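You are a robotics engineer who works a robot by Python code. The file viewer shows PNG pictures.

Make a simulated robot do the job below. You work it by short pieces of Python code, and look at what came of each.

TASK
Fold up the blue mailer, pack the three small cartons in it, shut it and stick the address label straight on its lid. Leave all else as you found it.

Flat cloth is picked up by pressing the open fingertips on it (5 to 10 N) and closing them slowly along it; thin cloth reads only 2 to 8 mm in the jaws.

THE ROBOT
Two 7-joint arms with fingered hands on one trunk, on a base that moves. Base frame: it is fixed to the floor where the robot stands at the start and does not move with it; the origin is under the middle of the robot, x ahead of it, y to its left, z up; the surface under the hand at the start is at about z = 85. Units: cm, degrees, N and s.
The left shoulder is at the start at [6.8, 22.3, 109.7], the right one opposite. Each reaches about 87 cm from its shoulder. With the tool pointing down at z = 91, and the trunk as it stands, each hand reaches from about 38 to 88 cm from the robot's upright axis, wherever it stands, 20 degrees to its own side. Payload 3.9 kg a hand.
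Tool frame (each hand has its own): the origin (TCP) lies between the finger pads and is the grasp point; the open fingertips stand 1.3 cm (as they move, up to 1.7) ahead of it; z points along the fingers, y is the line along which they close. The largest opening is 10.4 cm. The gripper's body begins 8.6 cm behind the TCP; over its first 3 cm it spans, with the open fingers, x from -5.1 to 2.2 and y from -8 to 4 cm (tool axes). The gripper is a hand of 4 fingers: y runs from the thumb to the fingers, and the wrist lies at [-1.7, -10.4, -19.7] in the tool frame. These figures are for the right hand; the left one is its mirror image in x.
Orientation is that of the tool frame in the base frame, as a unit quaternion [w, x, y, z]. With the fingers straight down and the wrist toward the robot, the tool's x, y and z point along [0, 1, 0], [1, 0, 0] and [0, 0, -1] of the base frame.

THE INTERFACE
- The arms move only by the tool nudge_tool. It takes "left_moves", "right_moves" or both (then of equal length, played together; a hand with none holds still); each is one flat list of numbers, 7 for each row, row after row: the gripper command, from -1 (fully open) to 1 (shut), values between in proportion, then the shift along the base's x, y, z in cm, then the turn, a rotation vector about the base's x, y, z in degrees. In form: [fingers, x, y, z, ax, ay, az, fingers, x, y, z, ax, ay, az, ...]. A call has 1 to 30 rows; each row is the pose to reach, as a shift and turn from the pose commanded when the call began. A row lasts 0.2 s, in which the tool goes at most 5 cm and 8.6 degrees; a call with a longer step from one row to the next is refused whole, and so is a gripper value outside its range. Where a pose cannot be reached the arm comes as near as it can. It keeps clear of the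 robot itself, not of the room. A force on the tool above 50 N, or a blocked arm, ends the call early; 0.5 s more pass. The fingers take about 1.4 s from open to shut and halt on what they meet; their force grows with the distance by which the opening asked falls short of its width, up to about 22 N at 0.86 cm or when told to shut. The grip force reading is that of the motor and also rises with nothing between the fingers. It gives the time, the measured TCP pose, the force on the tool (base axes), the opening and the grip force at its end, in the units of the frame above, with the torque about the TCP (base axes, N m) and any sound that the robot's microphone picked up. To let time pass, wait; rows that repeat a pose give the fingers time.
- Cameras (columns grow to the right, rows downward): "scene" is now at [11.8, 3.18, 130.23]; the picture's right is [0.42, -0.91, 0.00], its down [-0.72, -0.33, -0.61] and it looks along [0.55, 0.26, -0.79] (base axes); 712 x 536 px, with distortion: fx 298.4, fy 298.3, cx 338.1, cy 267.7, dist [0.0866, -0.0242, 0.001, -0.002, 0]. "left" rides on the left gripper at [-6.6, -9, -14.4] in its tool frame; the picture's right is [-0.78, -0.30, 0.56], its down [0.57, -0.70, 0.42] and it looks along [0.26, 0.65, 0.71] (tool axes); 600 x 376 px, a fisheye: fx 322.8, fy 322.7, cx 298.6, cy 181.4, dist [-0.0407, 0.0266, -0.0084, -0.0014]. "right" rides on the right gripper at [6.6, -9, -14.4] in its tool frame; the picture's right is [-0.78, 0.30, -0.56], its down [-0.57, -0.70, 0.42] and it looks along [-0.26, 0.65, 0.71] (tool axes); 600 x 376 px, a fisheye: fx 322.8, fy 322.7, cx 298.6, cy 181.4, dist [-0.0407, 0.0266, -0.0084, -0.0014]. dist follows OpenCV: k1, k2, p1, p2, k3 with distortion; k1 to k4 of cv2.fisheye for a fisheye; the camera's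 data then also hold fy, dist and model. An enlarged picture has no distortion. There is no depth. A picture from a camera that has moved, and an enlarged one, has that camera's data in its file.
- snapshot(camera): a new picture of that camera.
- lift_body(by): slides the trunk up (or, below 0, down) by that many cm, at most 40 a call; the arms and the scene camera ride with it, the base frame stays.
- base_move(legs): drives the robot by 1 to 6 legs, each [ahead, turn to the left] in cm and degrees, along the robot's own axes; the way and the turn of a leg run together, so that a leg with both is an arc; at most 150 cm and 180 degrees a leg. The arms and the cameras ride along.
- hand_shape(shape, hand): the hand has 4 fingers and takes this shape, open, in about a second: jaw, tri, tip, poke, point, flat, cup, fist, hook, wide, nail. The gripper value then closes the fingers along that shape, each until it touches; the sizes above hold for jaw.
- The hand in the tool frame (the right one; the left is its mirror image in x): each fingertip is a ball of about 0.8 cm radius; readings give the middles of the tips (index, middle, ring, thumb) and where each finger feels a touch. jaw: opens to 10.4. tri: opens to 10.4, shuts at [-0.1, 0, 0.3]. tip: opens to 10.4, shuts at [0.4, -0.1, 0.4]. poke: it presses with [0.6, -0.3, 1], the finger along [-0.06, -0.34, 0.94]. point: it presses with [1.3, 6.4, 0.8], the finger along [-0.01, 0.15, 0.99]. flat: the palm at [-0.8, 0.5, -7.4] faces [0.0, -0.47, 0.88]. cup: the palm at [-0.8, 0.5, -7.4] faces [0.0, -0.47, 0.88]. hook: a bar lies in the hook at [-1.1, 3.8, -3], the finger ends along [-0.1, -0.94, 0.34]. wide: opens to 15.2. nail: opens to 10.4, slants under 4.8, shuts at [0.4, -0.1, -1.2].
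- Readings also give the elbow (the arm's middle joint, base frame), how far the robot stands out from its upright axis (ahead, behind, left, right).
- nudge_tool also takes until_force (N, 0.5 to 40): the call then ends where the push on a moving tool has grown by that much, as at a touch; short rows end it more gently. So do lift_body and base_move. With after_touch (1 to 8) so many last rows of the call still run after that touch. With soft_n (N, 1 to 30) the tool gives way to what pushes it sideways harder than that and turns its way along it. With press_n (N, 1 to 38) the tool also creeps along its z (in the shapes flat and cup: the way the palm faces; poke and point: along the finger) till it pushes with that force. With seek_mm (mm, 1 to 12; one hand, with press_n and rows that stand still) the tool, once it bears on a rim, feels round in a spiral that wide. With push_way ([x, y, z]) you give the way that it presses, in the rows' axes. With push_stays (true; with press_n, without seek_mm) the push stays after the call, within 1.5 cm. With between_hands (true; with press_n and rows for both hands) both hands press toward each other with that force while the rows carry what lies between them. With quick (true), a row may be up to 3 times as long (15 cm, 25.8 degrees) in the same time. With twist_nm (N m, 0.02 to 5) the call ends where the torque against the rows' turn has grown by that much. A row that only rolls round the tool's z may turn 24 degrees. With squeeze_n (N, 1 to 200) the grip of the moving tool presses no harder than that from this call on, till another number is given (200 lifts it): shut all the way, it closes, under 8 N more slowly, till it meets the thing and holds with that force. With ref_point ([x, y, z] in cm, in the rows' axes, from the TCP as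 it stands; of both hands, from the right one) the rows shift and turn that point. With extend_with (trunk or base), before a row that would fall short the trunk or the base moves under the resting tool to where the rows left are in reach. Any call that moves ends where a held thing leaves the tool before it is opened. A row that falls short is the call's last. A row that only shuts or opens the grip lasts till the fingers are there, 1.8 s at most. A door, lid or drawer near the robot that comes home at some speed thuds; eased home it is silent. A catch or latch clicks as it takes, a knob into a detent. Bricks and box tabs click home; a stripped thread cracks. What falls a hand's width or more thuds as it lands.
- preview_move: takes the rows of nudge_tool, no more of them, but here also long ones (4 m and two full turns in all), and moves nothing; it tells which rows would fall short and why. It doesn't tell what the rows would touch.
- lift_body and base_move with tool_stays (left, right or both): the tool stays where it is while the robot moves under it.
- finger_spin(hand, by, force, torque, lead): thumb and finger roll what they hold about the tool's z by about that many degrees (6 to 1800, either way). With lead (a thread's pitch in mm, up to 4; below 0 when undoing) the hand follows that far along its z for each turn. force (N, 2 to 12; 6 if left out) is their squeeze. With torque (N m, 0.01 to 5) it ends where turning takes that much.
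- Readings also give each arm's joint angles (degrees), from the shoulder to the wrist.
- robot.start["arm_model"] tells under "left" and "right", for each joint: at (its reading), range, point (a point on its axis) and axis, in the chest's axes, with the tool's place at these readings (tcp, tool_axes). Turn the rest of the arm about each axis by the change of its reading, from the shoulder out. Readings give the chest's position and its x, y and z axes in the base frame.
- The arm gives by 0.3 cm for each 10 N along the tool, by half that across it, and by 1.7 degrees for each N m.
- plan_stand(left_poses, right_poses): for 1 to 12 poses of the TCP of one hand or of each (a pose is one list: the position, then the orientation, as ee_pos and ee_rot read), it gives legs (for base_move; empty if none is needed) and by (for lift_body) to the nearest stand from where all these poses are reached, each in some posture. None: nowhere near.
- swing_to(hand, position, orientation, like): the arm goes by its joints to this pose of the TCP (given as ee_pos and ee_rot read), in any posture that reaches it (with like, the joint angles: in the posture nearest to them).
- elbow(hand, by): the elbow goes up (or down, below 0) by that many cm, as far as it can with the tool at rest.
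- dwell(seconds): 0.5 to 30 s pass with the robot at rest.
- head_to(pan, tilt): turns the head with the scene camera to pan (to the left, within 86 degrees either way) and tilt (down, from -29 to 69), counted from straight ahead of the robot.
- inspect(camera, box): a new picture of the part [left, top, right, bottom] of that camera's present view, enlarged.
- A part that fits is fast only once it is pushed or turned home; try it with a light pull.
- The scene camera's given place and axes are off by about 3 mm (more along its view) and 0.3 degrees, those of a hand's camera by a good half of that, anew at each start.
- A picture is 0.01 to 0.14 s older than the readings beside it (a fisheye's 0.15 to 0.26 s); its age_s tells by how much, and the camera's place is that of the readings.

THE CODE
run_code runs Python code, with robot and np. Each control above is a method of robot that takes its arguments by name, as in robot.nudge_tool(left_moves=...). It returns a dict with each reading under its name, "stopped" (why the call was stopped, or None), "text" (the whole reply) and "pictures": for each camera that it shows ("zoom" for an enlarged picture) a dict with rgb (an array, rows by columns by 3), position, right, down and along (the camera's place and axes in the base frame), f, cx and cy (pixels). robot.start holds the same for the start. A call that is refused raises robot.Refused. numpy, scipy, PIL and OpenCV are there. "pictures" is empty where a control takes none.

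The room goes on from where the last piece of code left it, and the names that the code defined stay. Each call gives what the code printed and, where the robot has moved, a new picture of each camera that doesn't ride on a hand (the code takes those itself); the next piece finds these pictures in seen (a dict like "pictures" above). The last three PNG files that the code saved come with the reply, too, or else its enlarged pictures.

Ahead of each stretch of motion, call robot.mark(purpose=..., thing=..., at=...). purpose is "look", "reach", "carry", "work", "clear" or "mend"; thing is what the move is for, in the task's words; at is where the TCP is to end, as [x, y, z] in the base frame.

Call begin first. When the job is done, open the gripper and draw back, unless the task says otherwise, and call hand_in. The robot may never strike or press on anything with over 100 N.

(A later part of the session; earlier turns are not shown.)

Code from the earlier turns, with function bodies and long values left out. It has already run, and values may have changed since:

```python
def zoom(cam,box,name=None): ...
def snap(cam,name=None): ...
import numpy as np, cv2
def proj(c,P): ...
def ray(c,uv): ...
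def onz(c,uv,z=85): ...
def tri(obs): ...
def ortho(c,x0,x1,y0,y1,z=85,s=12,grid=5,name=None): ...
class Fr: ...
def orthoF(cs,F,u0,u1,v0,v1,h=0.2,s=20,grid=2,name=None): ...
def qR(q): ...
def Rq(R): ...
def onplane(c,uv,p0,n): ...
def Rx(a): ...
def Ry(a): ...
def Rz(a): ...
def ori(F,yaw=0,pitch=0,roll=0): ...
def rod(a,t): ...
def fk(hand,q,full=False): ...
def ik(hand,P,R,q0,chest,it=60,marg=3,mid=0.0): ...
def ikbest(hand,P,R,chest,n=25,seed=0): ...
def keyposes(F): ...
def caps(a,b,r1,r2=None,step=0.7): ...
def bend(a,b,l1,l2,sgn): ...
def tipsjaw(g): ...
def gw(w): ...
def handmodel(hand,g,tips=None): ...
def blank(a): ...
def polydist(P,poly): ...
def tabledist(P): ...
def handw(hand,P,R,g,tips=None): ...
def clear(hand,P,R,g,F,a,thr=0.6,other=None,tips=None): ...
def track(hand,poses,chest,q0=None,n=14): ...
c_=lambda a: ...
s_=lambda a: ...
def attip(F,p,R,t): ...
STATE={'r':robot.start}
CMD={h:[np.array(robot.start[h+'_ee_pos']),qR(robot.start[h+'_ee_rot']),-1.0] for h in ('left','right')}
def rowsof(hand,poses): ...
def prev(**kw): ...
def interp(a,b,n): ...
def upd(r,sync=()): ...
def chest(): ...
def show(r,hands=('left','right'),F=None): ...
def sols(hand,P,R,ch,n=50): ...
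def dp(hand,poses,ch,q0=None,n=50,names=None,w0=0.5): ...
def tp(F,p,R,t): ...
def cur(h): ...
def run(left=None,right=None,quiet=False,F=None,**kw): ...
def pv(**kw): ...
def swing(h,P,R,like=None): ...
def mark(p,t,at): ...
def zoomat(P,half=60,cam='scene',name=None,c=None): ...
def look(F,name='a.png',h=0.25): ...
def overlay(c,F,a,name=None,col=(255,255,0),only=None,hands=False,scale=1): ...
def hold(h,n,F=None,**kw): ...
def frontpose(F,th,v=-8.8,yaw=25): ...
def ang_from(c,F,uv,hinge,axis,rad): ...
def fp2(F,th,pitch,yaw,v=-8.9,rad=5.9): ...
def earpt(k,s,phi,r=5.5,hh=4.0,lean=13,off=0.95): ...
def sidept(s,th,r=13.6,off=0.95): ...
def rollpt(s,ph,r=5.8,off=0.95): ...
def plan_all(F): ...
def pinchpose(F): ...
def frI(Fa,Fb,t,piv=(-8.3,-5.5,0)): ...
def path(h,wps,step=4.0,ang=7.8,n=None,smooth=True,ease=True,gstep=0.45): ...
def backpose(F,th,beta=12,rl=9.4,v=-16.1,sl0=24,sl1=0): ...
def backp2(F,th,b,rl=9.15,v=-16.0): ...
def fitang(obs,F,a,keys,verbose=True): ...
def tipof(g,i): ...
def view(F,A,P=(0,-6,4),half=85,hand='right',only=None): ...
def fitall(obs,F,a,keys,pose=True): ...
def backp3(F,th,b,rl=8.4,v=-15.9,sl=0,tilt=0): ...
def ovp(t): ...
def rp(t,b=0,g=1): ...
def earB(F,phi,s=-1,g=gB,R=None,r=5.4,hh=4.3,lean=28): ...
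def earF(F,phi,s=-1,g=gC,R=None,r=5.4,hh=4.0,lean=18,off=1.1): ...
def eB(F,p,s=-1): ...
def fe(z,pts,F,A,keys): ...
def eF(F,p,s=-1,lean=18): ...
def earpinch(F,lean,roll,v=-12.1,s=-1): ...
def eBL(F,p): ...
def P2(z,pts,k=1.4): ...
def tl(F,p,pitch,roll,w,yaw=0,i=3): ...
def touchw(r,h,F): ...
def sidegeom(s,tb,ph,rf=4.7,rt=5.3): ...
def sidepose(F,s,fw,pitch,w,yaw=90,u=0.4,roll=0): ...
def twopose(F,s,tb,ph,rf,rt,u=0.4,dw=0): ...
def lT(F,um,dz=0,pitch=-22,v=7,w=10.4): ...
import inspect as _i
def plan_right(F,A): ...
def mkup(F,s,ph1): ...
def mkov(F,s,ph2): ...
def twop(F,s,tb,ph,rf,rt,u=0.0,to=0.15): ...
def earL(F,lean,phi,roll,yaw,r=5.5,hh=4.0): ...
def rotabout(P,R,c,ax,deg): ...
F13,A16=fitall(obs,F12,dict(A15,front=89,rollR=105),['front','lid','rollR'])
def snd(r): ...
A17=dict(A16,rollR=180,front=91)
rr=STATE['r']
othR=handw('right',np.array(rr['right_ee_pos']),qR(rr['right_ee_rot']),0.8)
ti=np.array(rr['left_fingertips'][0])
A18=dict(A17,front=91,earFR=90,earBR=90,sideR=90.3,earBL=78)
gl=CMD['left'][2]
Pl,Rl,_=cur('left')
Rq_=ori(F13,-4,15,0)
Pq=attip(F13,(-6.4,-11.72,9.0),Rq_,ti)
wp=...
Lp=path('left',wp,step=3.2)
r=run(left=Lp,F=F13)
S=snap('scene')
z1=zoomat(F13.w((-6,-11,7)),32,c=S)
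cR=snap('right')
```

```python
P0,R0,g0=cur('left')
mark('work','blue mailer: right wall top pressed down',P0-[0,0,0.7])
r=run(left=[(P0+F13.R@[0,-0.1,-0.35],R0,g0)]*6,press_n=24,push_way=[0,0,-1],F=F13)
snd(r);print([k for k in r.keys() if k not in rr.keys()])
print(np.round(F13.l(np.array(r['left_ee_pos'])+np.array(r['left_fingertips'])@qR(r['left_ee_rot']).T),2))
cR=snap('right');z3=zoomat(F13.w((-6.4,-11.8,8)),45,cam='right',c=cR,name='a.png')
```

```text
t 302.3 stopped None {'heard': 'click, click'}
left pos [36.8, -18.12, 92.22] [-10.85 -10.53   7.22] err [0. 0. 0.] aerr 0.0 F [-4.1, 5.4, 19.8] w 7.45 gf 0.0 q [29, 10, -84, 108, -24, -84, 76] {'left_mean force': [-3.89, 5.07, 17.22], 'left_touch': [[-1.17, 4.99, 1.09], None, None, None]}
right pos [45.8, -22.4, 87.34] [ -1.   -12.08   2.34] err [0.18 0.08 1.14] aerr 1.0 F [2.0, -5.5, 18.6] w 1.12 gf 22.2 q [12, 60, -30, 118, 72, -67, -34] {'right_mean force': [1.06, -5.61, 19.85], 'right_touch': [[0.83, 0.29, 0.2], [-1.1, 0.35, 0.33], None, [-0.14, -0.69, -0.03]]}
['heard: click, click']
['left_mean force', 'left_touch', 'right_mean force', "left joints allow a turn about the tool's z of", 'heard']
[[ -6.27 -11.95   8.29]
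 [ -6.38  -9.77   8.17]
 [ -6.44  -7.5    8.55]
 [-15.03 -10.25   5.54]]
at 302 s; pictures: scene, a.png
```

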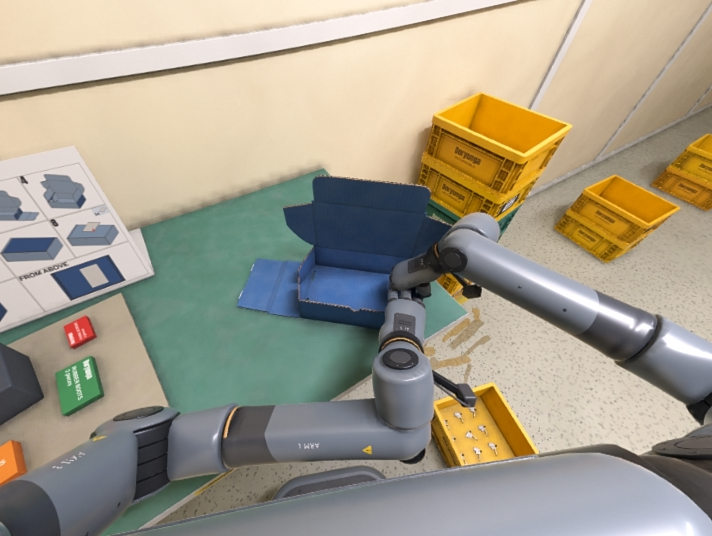

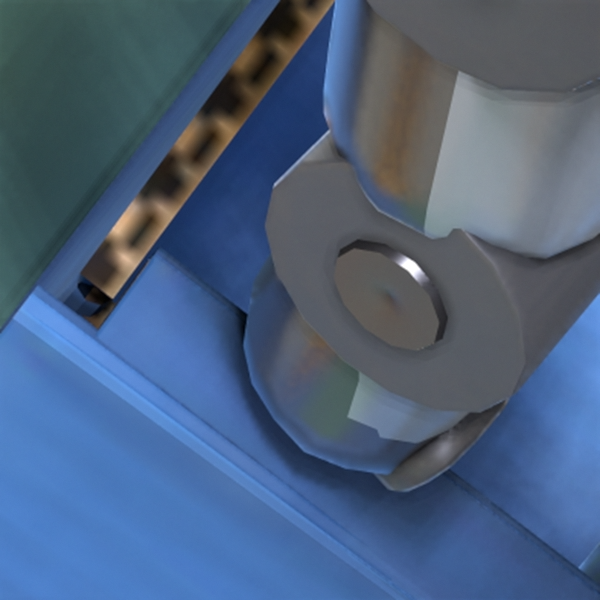

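```python
S=snap('scene')
z=zoom('scene',[0,130,240,450],'a.png')
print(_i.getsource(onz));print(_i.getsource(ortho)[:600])
for n,uv in dict(board_br=(152,275),board_bl=(0,333),matFR=(121,294),mat_r=(184,448),red=(79,332),green=(79,386)).items(): print(n,np.round(onz(S,uv,85.0),1))
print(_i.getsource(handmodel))
```

```text
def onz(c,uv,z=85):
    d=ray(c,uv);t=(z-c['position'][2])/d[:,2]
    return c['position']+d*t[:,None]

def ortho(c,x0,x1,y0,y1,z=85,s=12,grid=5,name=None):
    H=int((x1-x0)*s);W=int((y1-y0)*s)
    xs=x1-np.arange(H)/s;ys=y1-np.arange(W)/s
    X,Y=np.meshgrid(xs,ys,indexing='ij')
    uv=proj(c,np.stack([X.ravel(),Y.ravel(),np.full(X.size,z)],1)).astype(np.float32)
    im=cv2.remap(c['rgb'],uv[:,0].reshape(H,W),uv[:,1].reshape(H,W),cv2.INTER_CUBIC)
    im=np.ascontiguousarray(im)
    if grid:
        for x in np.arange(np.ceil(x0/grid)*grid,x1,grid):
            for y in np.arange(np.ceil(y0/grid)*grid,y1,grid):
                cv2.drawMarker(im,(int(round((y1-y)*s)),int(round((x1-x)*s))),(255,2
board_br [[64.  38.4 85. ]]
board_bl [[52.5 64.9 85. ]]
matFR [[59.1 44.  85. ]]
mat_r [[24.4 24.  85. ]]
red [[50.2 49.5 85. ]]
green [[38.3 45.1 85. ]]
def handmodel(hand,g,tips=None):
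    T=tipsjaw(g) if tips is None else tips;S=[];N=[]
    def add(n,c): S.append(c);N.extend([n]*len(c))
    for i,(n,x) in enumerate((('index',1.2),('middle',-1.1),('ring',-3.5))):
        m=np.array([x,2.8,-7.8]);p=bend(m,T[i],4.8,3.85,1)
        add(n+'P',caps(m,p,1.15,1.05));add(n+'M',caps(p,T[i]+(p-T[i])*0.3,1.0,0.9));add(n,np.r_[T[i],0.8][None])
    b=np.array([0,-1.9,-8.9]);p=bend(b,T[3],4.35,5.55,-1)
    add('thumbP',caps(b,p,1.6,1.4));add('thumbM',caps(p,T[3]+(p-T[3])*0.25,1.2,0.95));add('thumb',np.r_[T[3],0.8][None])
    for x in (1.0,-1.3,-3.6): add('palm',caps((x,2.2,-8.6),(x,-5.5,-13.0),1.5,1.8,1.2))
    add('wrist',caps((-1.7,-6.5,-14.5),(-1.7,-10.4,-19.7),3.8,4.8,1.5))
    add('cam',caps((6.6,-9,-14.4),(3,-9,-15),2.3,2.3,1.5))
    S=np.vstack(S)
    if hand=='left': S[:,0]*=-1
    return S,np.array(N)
at 302 s; pictures: a.png
```

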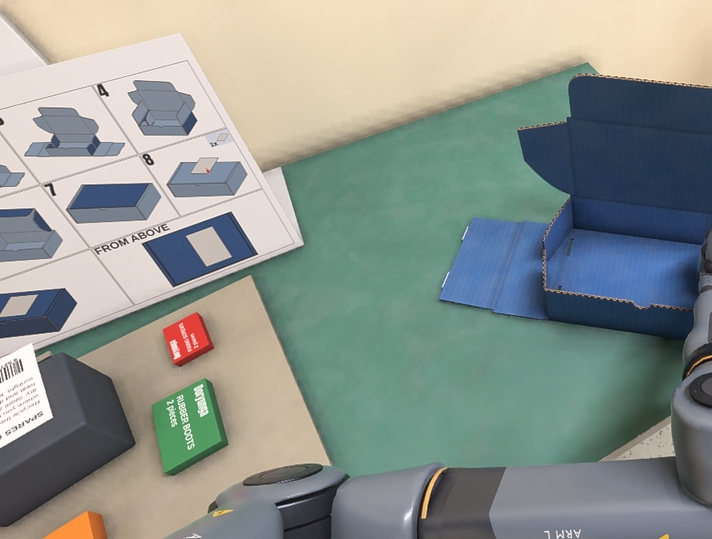

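```python
class Fg:
    def __init__(s,o,R): s.o=np.array(o,float);s.R=R;s.a=np.degrees(np.arctan2(R[1,0],R[0,0]))
    def w(s,p): return s.o+np.array(p,float)@s.R.T
    def l(s,P): return (np.array(P,float)-s.o)@s.R
def carry(Fa,Fb,P,R): return Fb.w(Fa.l(P)),Fb.R@Fa.R.T@R
rr=STATE['r']
F14=Fr(50.5,-11.0,-2.5)
A19=dict(front=89,back=89,lid=8,earFR=90,earBR=90,sideR=90,rollR=180,earFL=75,earBL=78)
Pr=np.array(rr['right_ee_pos']);Rr=qR(rr['right_ee_rot'])
Pr=Pr+[0,0,0.05]
def lerpF(Fa,Fb,t): return Fr(*(Fa.o[:2]+(Fb.o[:2]-Fa.o[:2])*t),Fa.a+(Fb.a-Fa.a)*t)
Rrows=[(CMD['right'][0]*(1-t)+Pr*t,Rr,1.0) for t in (0.5,1)]+[(Pr,Rr,1.0)]*2+[carry(F13,lerpF(F13,F14,t),Pr,Rr)+(1.0,) for t in (0.08,0.25,0.45,0.65,0.83,0.95,1)]
def lpush(F,v,w=8.5,z=4.0,pitch=8,roll=6): return sidepose(F,1,(v,z),pitch,w,90,0.0,roll)
Pl,Rl,gl=cur('left')
e0=lpush(F14,16.3)
wp=[(Pl+F13.R@[-0.5,0.5,2.5],Rl,gl),(F13.w((-10,-3,12)),ori(F13,-20,12,0),gl),(F14.w((-7,10,13)),ori(F14,-55,9,4),-0.55),(e0[0]+F14.R@[-1.5,0,6],ori(F14,-86,8,6),e0[2]),e0]
Lp=path('left',wp)
print(len(Lp),len(Rrows))
for i,p in enumerate(Lp):
    t=[0,0,0,0,0.08,0.25,0.45,0.65,0.83,0.95,1][min(i,10)];Ft=lerpF(F13,F14,t)
    print(np.round(Ft.l(p[0]),1),clear('left',*p,Ft,A19,1.0,other=handw('right',*Rrows[min(i,10)])))
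for v in (14,12,10.5,10,9.5):
    print(v,clear('left',*lpush(F14,v),F14,dict(A19,earFL=122,earBL=122),0.8))
pv(left=Lp+[lpush(F14,v) for v in (13,10)]);pv(right=Rrows)
```

```text
12 11
[-11.3 -10.1   9.7] ['HANDS middle/palm 2.3']
[-11.   -7.5  11.1] ['HANDS middle/palm 2.4']
[-10.1  -3.5  11.9] ['HANDS index/palm 3.0']
[-9.6  0.4 12.5] []
[-9.2  4.8 12.9] []
[-8.4  9.1 13. ] []
[-7.4 13.3 12.7] []
[-6.  17.5 11.9] []
[-4.2 20.5 10.7] []
[-2.6 21.3  9. ] []
[-1.6 21.4  5.8] []
[-1.1 21.3  3.6] []
14 []
12 []
10.5 []
10 ['earFL/indexM 0.5', 'earBL/ringM 0.5']
9.5 ['earFL/indexM 0.1', 'earBL/ringM 0.1']
left 14 ['every row is in reach']
right 11 ['every row is in reach']
at 302 s; pictures: scene
```

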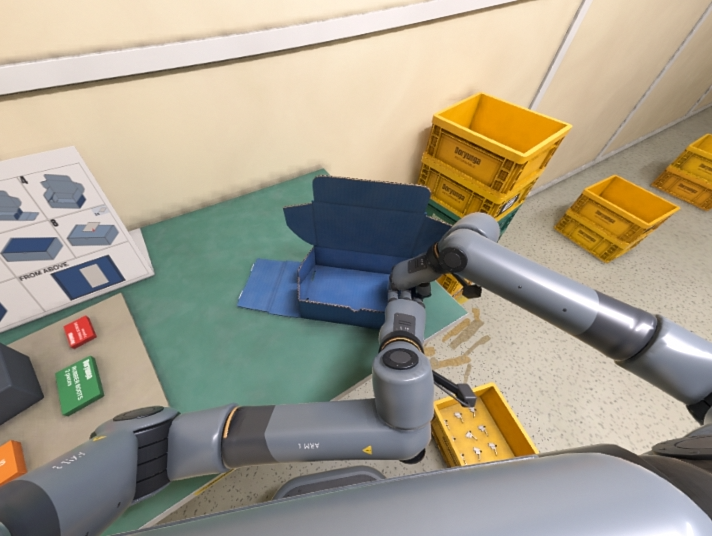

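```python
CMD['left'][0]=CMD['left'][0]-[0,0,1.0]
mark('reach','blue mailer: left ears',e0[0])
r=run(left=Lp[:10],right=Rrows,F=F14)
z,c=view(F14,A19,P=(0,4,5),half=120,hand='left')
```

```text
t 305.7 stopped None {}
left pos [49.28, 10.45, 93.78] [-2.15 21.38  8.78] err [ 0.21  0.02 -0.23] aerr 2.9 F [0.6, 0.4, 0.4] w 8.57 gf 0.1 q [40, 67, -53, 119, 94, -47, -44] {}
right pos [49.17, -22.94, 87.47] [ -0.81 -11.99   2.47] err [0.2  0.09 0.08] aerr 0.1 F [0.2, 0.6, 0.3] w 1.05 gf 21.8 q [21, 58, -32, 109, 80, -73, -52] {'right_touch': [[0.8, 0.59, 0.3], [-1.14, 0.46, 0.26], [-3.01, 0.3, -0.05], [-0.17, -0.56, 0.02]]}
at 306 s; pictures: scene, a.png, b.png
```

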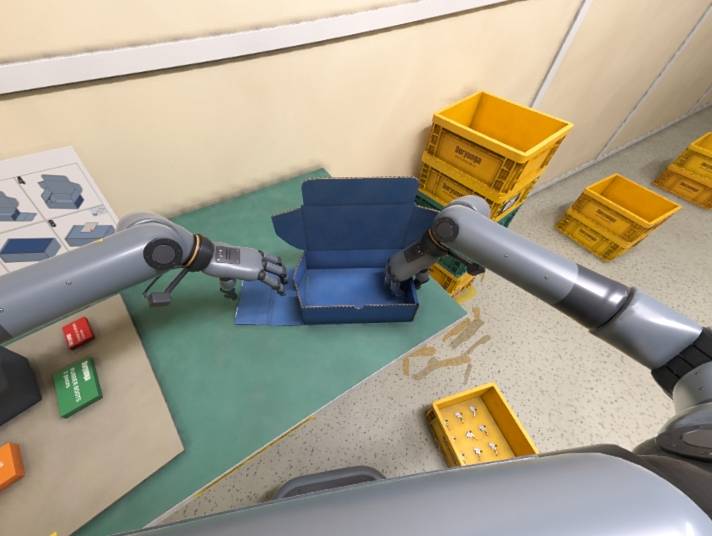

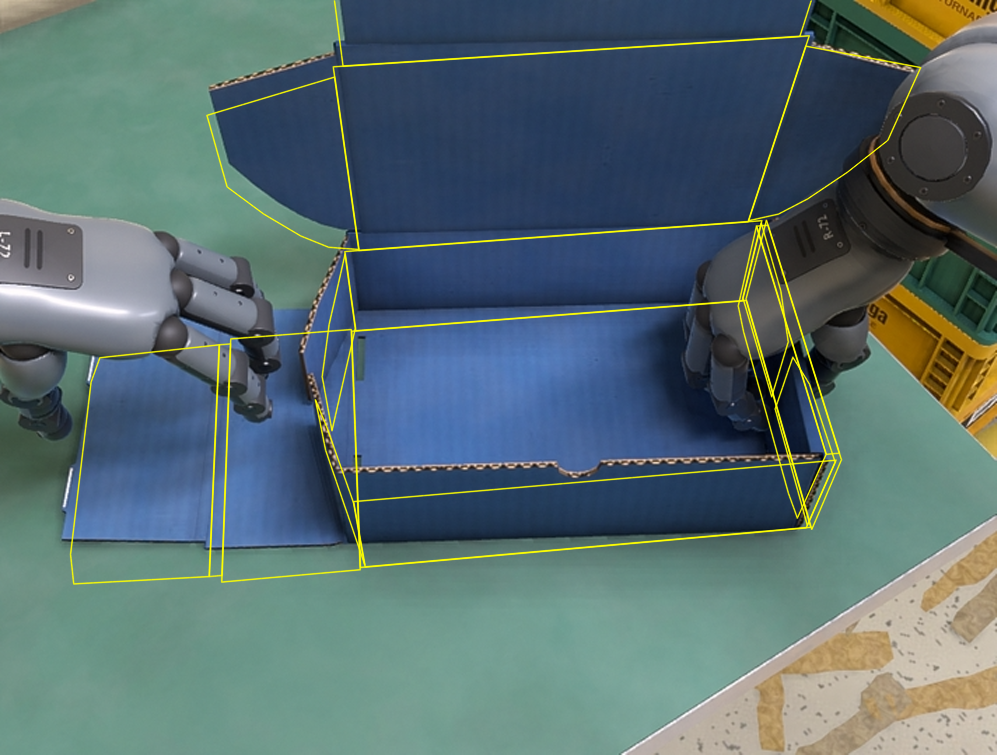

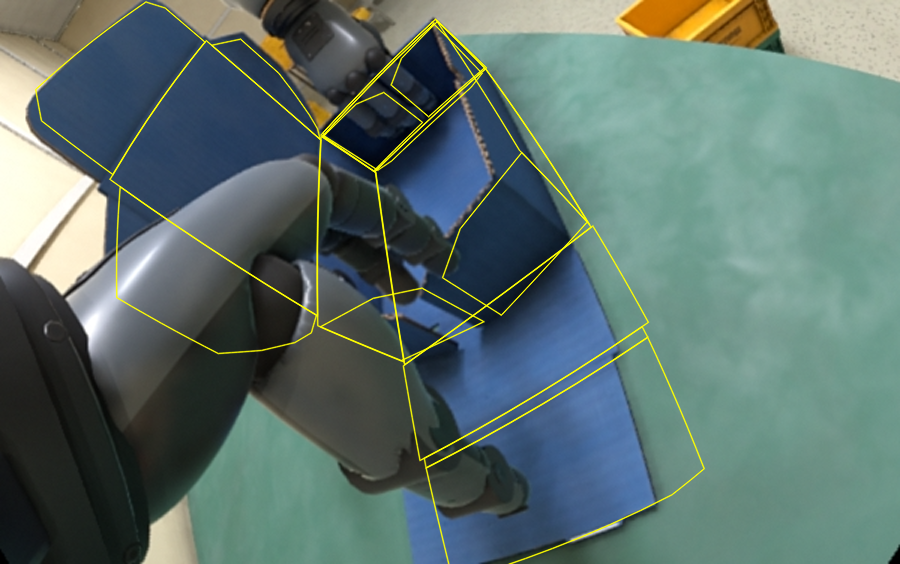

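```python
obs=P2(z,[((63,540),'innerL',(-7.35,27.25)),((206,548),'sideL',(-8,19.5)),((341,470),'front',(-15.15,11.95)),((822,457),'front',(-15.15,-11.95)),((801,527),'front',(-7.87,-11.95)),((359,543),'front',(-7.87,11.95)),((210,89),'flapL',(27.6,17.4)),((916,70),'flapR',(27.6,-17.4)),((348,234),'earBL',(14.95,11.95)),((301,352),'earBL',(13.4,19.4)),((311,375),'earFL',(-13.4,19.4))],1.4)
F15,A20=fitall(obs,F14,A19,['front','back','lid','earBL','earFL','sideL'])
overlay(z,F15,A20,'a.png',scale=1.4);show(STATE['r'],F=F15)
```

```text
F [ 51.24 -10.85] -5.4 {'front': np.float64(91.0), 'back': np.float64(88.8), 'lid': np.float64(7.8), 'earBL': np.float64(70.4), 'earFL': np.float64(75.1), 'sideL': np.float64(3.7)} res [0, -1, 3, 0, 0, 2, 0, -2, -5, -1, -4, 1, 1, 1, 5, -2, 0, 1, 0, -1, 0, 1]
t 305.7 stopped None {}
left pos [49.28, 10.45, 93.78] [-3.96 21.02  8.78] err [ 0.21  0.02 -0.23] aerr 2.9 F [0.6, 0.4, 0.4] w 8.57 gf 0.1 q [40, 67, -53, 119, 94, -47, -44] {}
right pos [49.17, -22.94, 87.47] [ -0.92 -12.23   2.47] err [0.2  0.09 0.08] aerr 0.1 F [0.2, 0.6, 0.3] w 1.05 gf 21.8 q [21, 58, -32, 109, 80, -73, -52] {'right_touch': [[0.8, 0.59, 0.3], [-1.14, 0.46, 0.26], [-3.01, 0.3, -0.05], [-0.17, -0.56, 0.02]]}
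at 306 s; pictures: a.png
```

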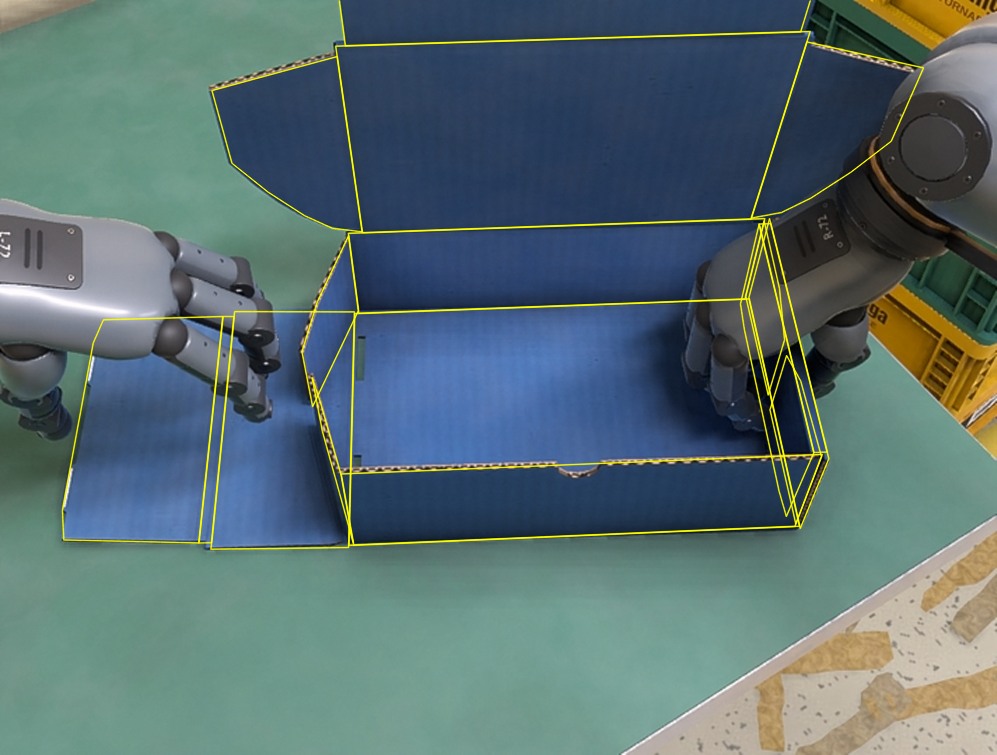

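```python
upd(STATE['r'],('left',))
wp=[lpush(F15,16.6,z=6.2),lpush(F15,15.6,z=4.2),lpush(F15,12.5),lpush(F15,9.4)]
Lp=path('left',wp,step=2.2)
for p in Lp: print(np.round(F15.l(p[0]),1),clear('left',*p,F15,A20,0.4))
mark('work','blue mailer: left ears folded in',Lp[-1][0])
r=run(left=Lp,F=F15)
r=upd(robot.dwell(seconds=4));show(r,F=F15)
z,c=view(F15,dict(A20,earFL=122,earBL=122),P=(0,4,5),half=120,hand='left')
```

```text
[-2.4 21.4  7.8] []
[-1.1 21.6  5.8] []
[-1.1 20.4  3.7] ['earBL/ringM 0.4']
[-1.1 17.7  3.6] ['earFL/indexM -0.8', 'earBL/ringM 0.2']
[-1.1 15.6  3.6] []
[-1.1 14.4  3.6] []
t 307.4 stopped None {}
left pos [51.46, 3.71, 88.51] [-1.15 14.51  3.51] err [-0.01  0.07 -0.07] aerr 0.1 F [-0.3, 2.2, -0.9] w 8.58 gf 0.1 q [44, 51, -58, 104, 94, -49, -53] {'left_touch': [[-1.69, 5.75, 0.32], None, [3.95, 6.07, -1.38], None]}
right pos [49.14, -22.96, 87.46] [ -0.95 -12.26   2.46] err [0.17 0.07 0.07] aerr 0.1 F [-1.0, -1.3, -0.3] w 1.05 gf 22.3 q [21, 58, -32, 109, 80, -73, -51] {'right_touch': [[0.78, 0.56, 0.3], [-1.1, 0.56, 0.24], [-2.95, 0.2, -0.02], [-0.11, -0.51, 0.0]]}
t 311.4 stopped None {}
left pos [51.43, 3.74, 88.5] [-1.18 14.54  3.5 ] err [-0.04  0.1  -0.08] aerr 0.1 F [-0.3, 0.6, -0.4] w 8.51 gf 0.1 q [44, 51, -58, 104, 94, -49, -53] {'left_mean force': [-0.01, 0.78, -0.12], 'left_touch': [[-1.69, 5.69, 0.28], None, [3.86, 6.27, -1.42], None]}
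right pos [49.14, -22.92, 87.49] [ -0.95 -12.22   2.49] err [0.17 0.11 0.1 ] aerr 0.1 F [0.2, -1.2, 1.3] w 0.93 gf 22.4 q [21, 58, -32, 109, 80, -73, -51] {'right_mean force': [0.42, -0.96, 1.08], 'right_touch': [[0.81, 0.51, 0.29], [-1.03, 0.42, 0.39], None, [-0.13, -0.51, 0.14]]}
at 311 s; pictures: scene, a.png, b.png
```

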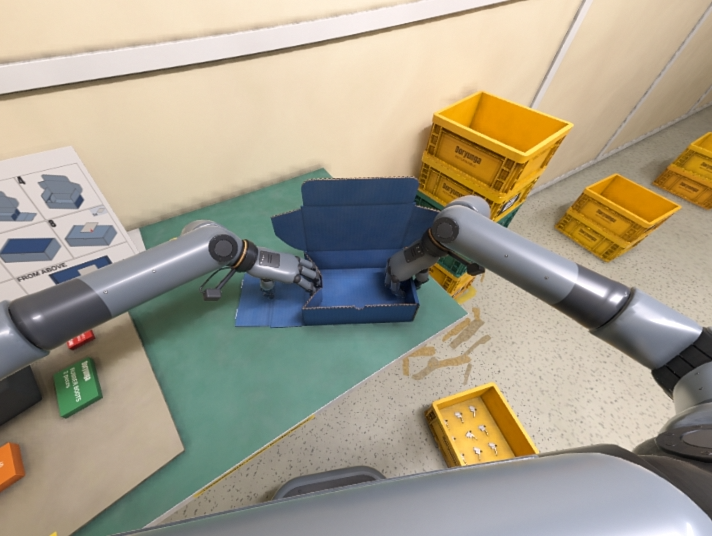

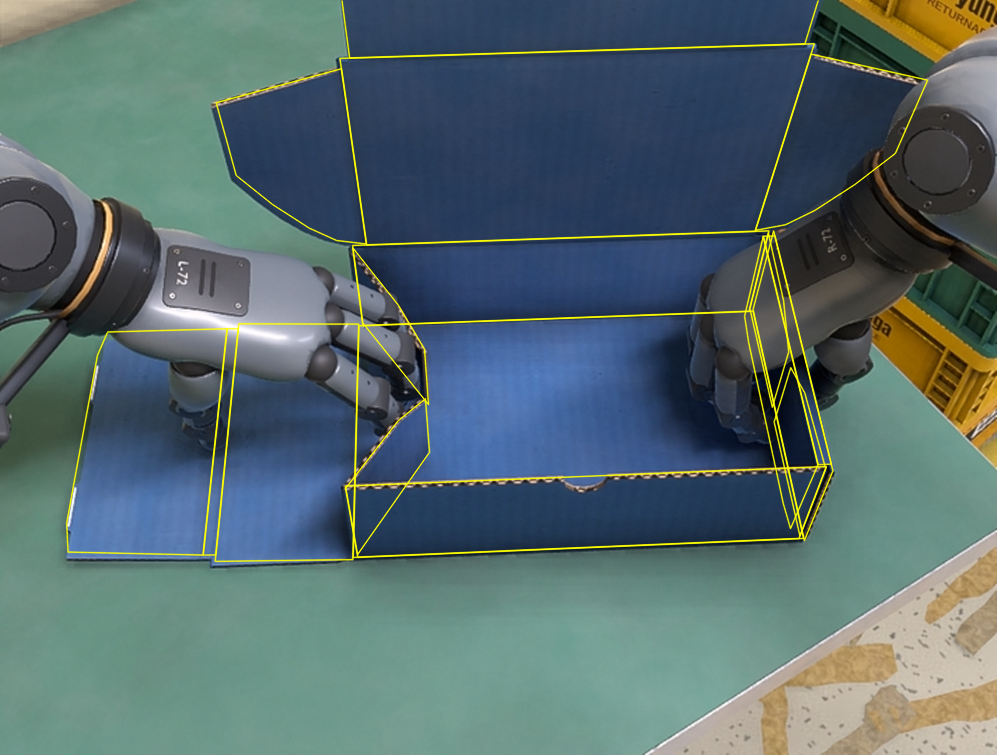

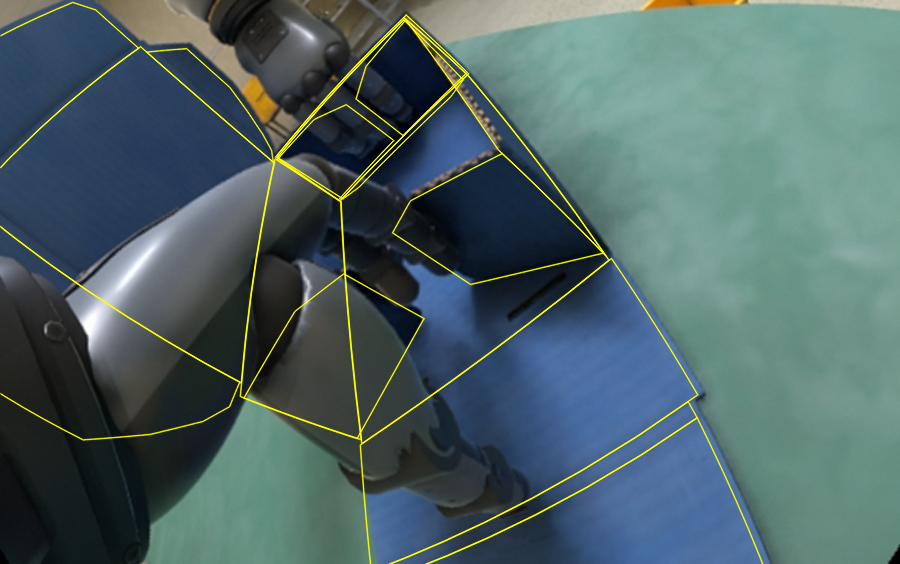

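```python
r=upd(robot.dwell(seconds=2))
def tilt(F,th,vp=-12.35):
    R=F.R@Rx(th);return Fg(F.w((0,vp,0))-R@np.array([0,vp,0]),R)
Ft=tilt(F15,20)
A21=dict(A20,sideL=0,earFL=88,earBL=88,front=90)
o0=sidepose(F15,1,(30.0,10.4),42,10.4,78,u=-1.0)
wp=[lpush(F15,13),lpush(F15,18,z=4.6),sidepose(F15,1,(25,8),27,10,84,u=-0.5,roll=3),o0]
Lp=path('left',wp)
for p in Lp: print(np.round(F15.l(p[0]),1),clear('left',*p,F15,A21,0.9))
ins=[sidepose(F15,1,fw,45,10.4,78,u=-0.5) for fw in ((27.5,10.4),(25,10.6),(23.2,10.9))]
for p in ins: print(np.round(p[0],1),clear('left',*p,Ft,A21,1.5))
pv(left=Lp+ins)
W,rad,N=handw('left',*o0);d=(W[:,:2]-[64,38.4])@[0.917,0.4];print('board',(d+rad).max(),W[(d+rad).argmax()])
```

```text
[-1.1 16.8  3.6] ['earFL/indexM -1.0', 'earBL/ringM -0.7']
[-1.1 20.8  3.8] []
[-1.3 24.3  4.4] []
[-1.7 27.2  5. ] []
[-2.1 29.7  5.6] []
[-2.5 32.   6.1] []
[-2.9 33.6  6.5] []
[-3.1 34.4  6.7] []
[51.7 20.9 91.4] ['table/thumb 1.3']
[51.5 18.5 91.6] []
[51.3 16.7 91.9] ['innerL/ringM 0.3']
left 11 ['every row is in reach']
board -4.880730402134124 [50.71680231 44.6499047  99.36346905]
at 313 s; pictures: scene
```

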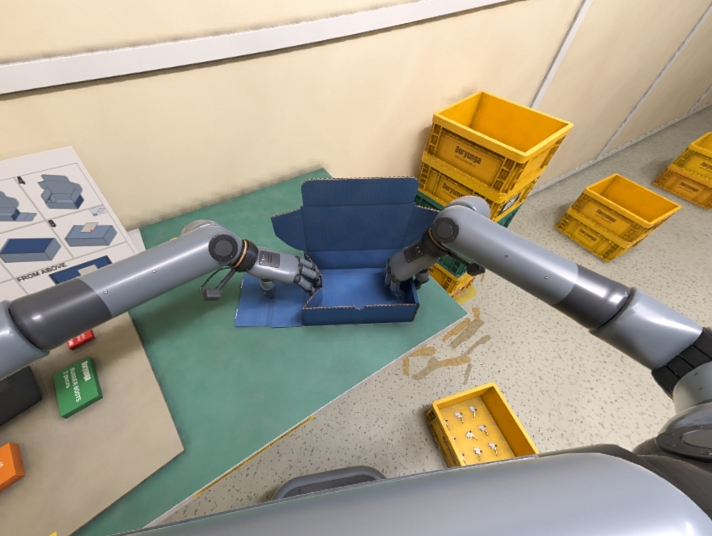

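```python
o0=sidepose(F15,1,(29.6,10.2),36,10.4,80,u=-0.5)
wp=[lpush(F15,13),lpush(F15,18,z=4.6),sidepose(F15,1,(25,8),24,10,85,u=-0.3,roll=3),o0]
Lp=path('left',wp)
mark('reach','blue mailer: left side wall',o0[0])
r=run(left=Lp,F=F15);print(r['left_elbow'])
z,c=view(F15,A21,P=(0,4,5),half=120,hand='left')
```

```text
t 315.3 stopped None {}
left pos [51.91, 23.78, 92.05] [-2.59 34.54  7.05] err [-0.11  0.13  0.05] aerr 0.5 F [-0.6, -0.6, -0.1] w 10.11 gf 0.1 q [23, 62, -29, 81, 141, -72, -93] {}
right pos [49.14, -22.9, 87.45] [ -0.96 -12.2    2.45] err [0.17 0.13 0.06] aerr 0.1 F [0.2, 1.0, 1.3] w 1.07 gf 21.5 q [21, 58, -32, 110, 80, -73, -51] {'right_touch': [[0.77, 0.55, 0.28], [-1.11, 0.49, 0.35], [-2.96, 0.31, -0.03], [-0.08, -0.52, 0.13]]}
[18.86, 46.33, 113.6]
at 315 s; pictures: scene, a.png, b.png
```

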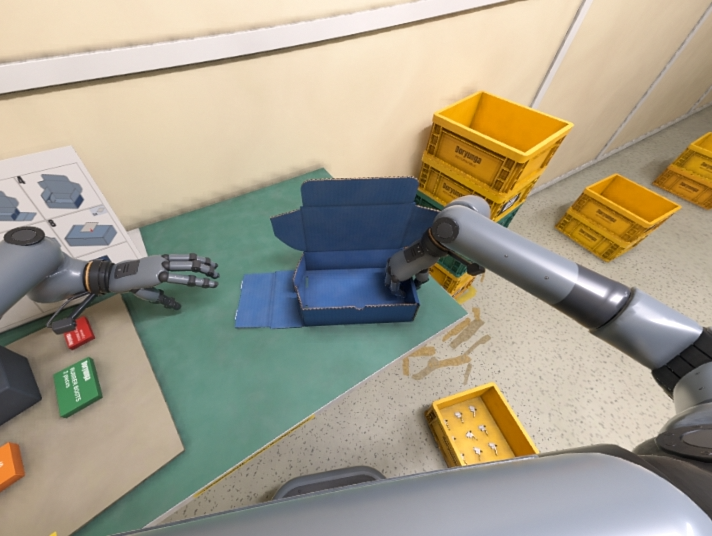

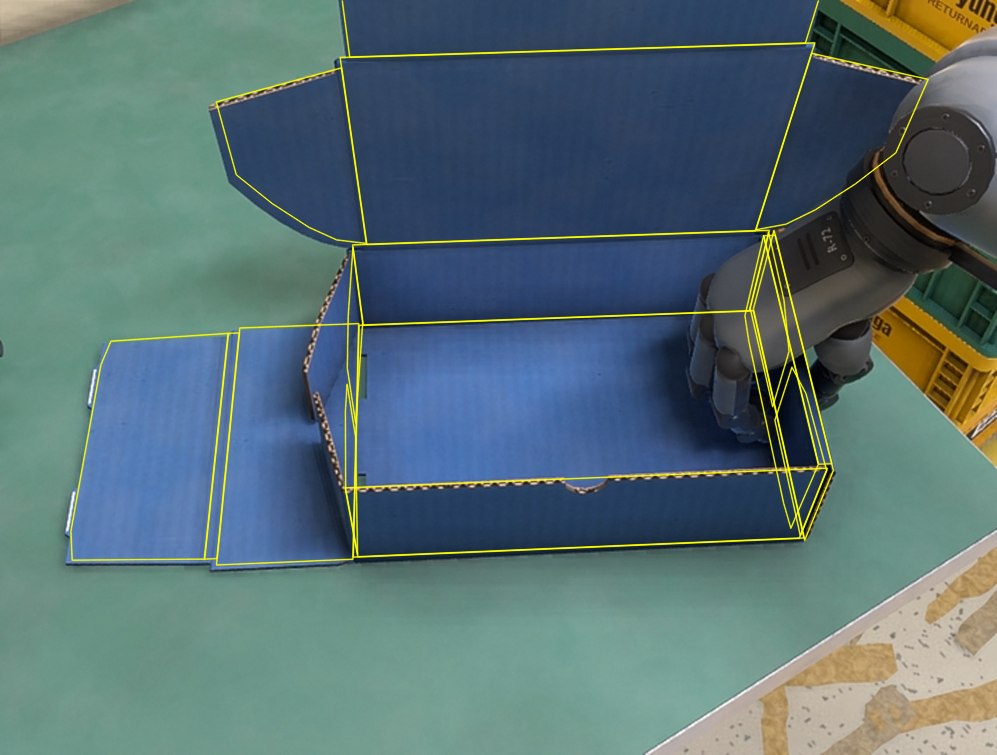

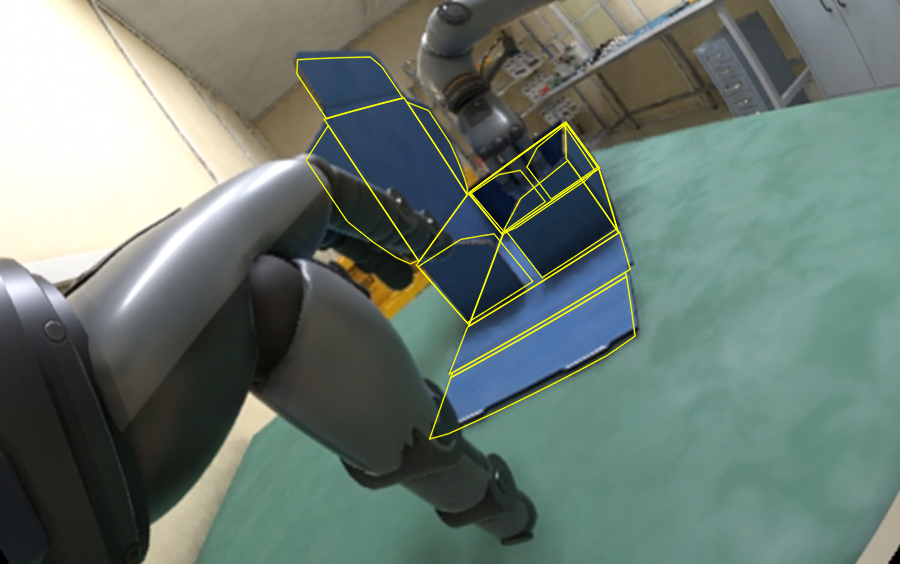

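```python
F15=Fr(51.12,-10.72,-5.1)
A21=dict(A20,sideL=0,earFL=75,earBL=70,front=90)
othR=handw('right',*cur('right'))
def sw(F,v,w,z=4.9,yaw=6,u=0.0): return F.w((u,v,z)),ori(F,yaw,0,0),gw(w)
def earang(p,F,A,key):
    for a in np.arange(175,60,-1):
        W,rad,N=handw('left',*p);d=polydist(F.l(W),blank(dict(A,**{key:a}))[key])-rad-0.125
        if d.min()<0: return a,N[d.argmin()]
    return None
wp=[(F15.w((-2.5,26,8.5)),ori(F15,-42,18,0),gw(8.5)),(F15.w((-0.6,19,6.5)),ori(F15,-3,3,0),gw(5.8)),sw(F15,16,5.6),sw(F15,12.5,6.2),sw(F15,9.5,7.2),sw(F15,7.4,7.7)]
Lp=path('left',wp,step=3.4)
for p in Lp: print(np.round(F15.l(p[0]),1),round((1-p[2])*5.2,1),[x for x in clear('left',*p,F15,A21,0.8,other=othR) if 'ear' not in x],earang(p,F15,A21,'earFL'),earang(p,F15,A21,'earBL'))
pv(left=Lp)
```

```text
[-2.3 33.3  7.4] 10.2 [] None None
[-2.5 31.6  7.8] 9.8 [] None None
[-2.6 30.   8.2] 9.4 [] None None
[-2.6 28.4  8.4] 9.1 [] None None
[-2.6 26.8  8.5] 8.7 [] None None
[-2.4 25.4  8.5] 8.3 [] None None
[-2.2 24.1  8.3] 7.7 [] None None
[-1.8 22.9  8. ] 7.2 [] None None
[-1.4 21.7  7.5] 6.7 [] None None
[-0.9 20.2  6.9] 6.2 [] None None
[-0.4 18.3  6.1] 5.7 [] None None
[ 0.  15.5  4.9] 5.7 [] (np.int64(64), np.str_('thumbM')) (np.int64(65), np.str_('index'))
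[ 0.  11.8  4.9] 6.4 [] (np.int64(115), np.str_('thumbM')) (np.int64(118), np.str_('indexM'))
[0.  9.  4.9] 7.3 [] (np.int64(148), np.str_('thumbM')) (np.int64(150), np.str_('indexM'))
[0.  7.4 4.9] 7.7 [] (np.int64(157), np.str_('thumbM')) (np.int64(158), np.str_('indexM'))
left 15 ['every row is in reach']
at 315 s; pictures: scene
```

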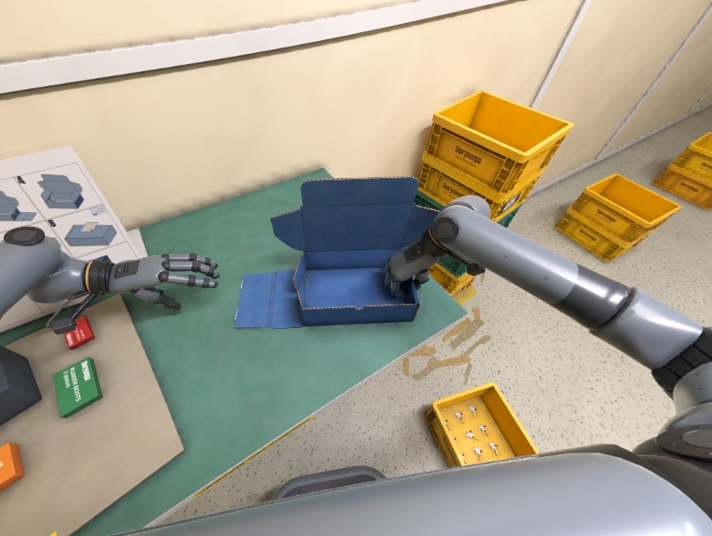

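```python
mark('mend','blue mailer: left ears folded further in',Lp[-1][0])
Lq=Lp[:12]+[sw(F15,v,w) for v,w in ((13.2,6.1),(11,6.7),(9.3,7.2),(8.1,7.6),(7.4,7.8),(7.4,7.8))]
r=run(left=Lq,F=F15)
z,c=view(F15,dict(A21,earFL=158,earBL=158),P=(0,4,5),half=120,hand='right')
c2=snap('left');overlay(c2,F15,dict(A21,earFL=158,earBL=158),'c.png',scale=1.5)
```

```text
t 319.8 stopped None {}
left pos [51.89, -3.35, 89.85] [0.11 7.41 4.85] err [ 0.11 -0.   -0.05] aerr 0.3 F [-0.3, 0.9, 1.3] w 8.08 gf 9.4 q [33, 21, -62, 105, 3, -87, 73] {'left_touch': [[-1.49, 5.66, -1.09], None, None, [-0.4, -5.87, -1.83]]}
right pos [49.14, -22.94, 87.46] [ -0.89 -12.35   2.46] err [0.17 0.09 0.07] aerr 0.2 F [-0.3, -1.2, 0.4] w 1.0 gf 22.1 q [21, 58, -32, 109, 80, -73, -51] {'right_touch': [[0.75, 0.43, 0.25], [-1.07, 0.38, 0.47], [-3.03, 0.37, -0.02], [-0.04, -0.53, 0.04]]}
at 320 s; pictures: scene, a.png, b.png, c.png
```

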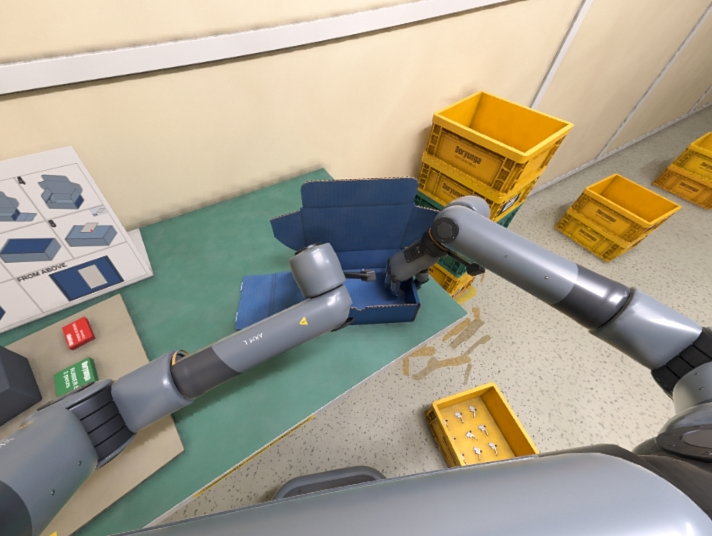

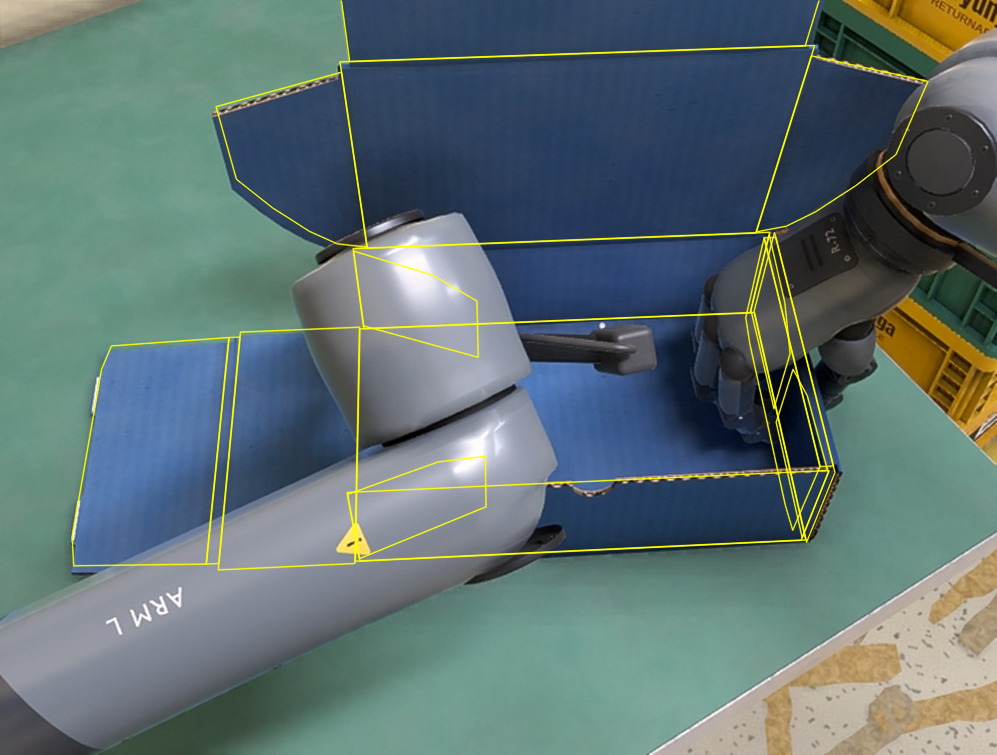

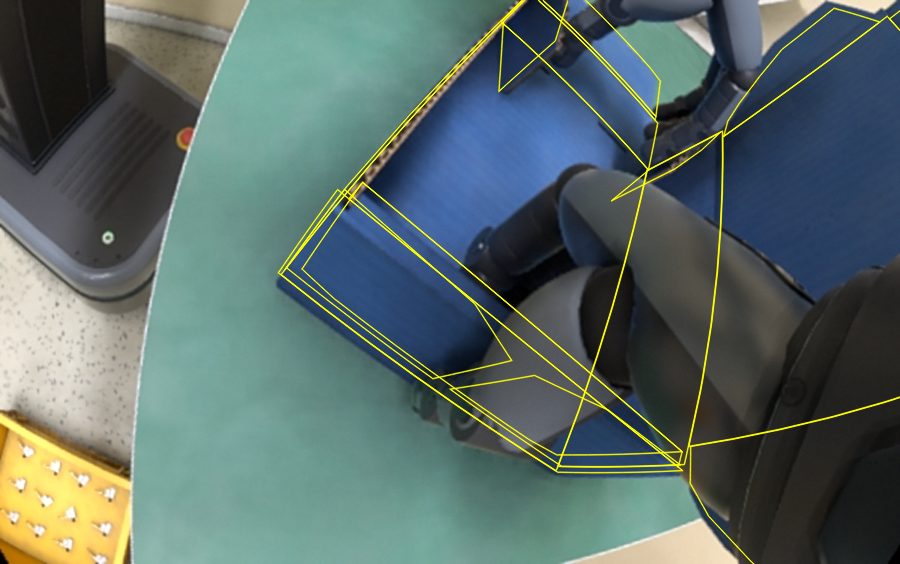

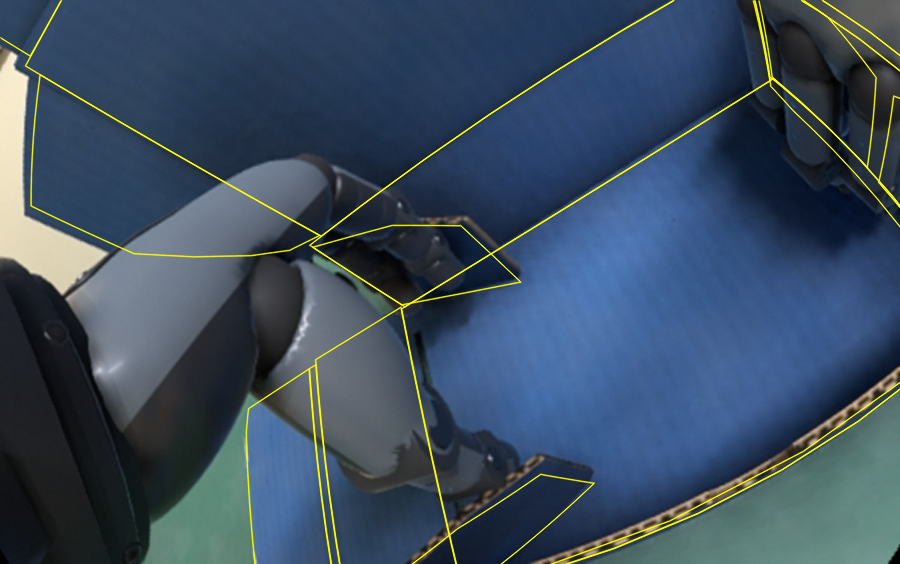

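```python
wp=[sw(F15,12,7.8),sw(F15,17,7.8,z=5.6,u=-0.6),(F15.w((-2.5,26,8.5)),ori(F15,-42,18,0),gw(9)),o0]
Lp=path('left',wp,step=4)
print([[x for x in clear('left',*p,F15,dict(A21,earFL=90,earBL=90),0.6) if 'ear' not in x] for p in Lp])
mark('reach','blue mailer: left side wall',o0[0])
r=run(left=Lp,F=F15)
z,c=view(F15,dict(A21,earFL=90,earBL=90),P=(0,4,5),half=120,hand='left')
```

```text
[[], [], [], [], [], [], [], [], [], [], [], [], [], [], []]
t 324.8 stopped None {}
left pos [51.9, 23.66, 91.95] [-2.28 34.31  6.95] err [-0.12  0.01 -0.05] aerr 0.4 F [0.0, -0.2, -0.5] w 10.09 gf 0.1 q [71, 70, -124, 78, 25, 69, 35] {}
right pos [49.14, -22.91, 87.45] [ -0.89 -12.32   2.45] err [0.17 0.12 0.06] aerr 0.1 F [0.0, 0.2, 0.3] w 1.0 gf 21.9 q [21, 58, -32, 109, 80, -73, -51] {'right_touch': [[0.8, 0.48, 0.35], [-1.1, 0.43, 0.47], [-3.0, 0.34, 0.04], [-0.07, -0.54, -0.01]]}
at 325 s; pictures: scene, a.png, b.png
```

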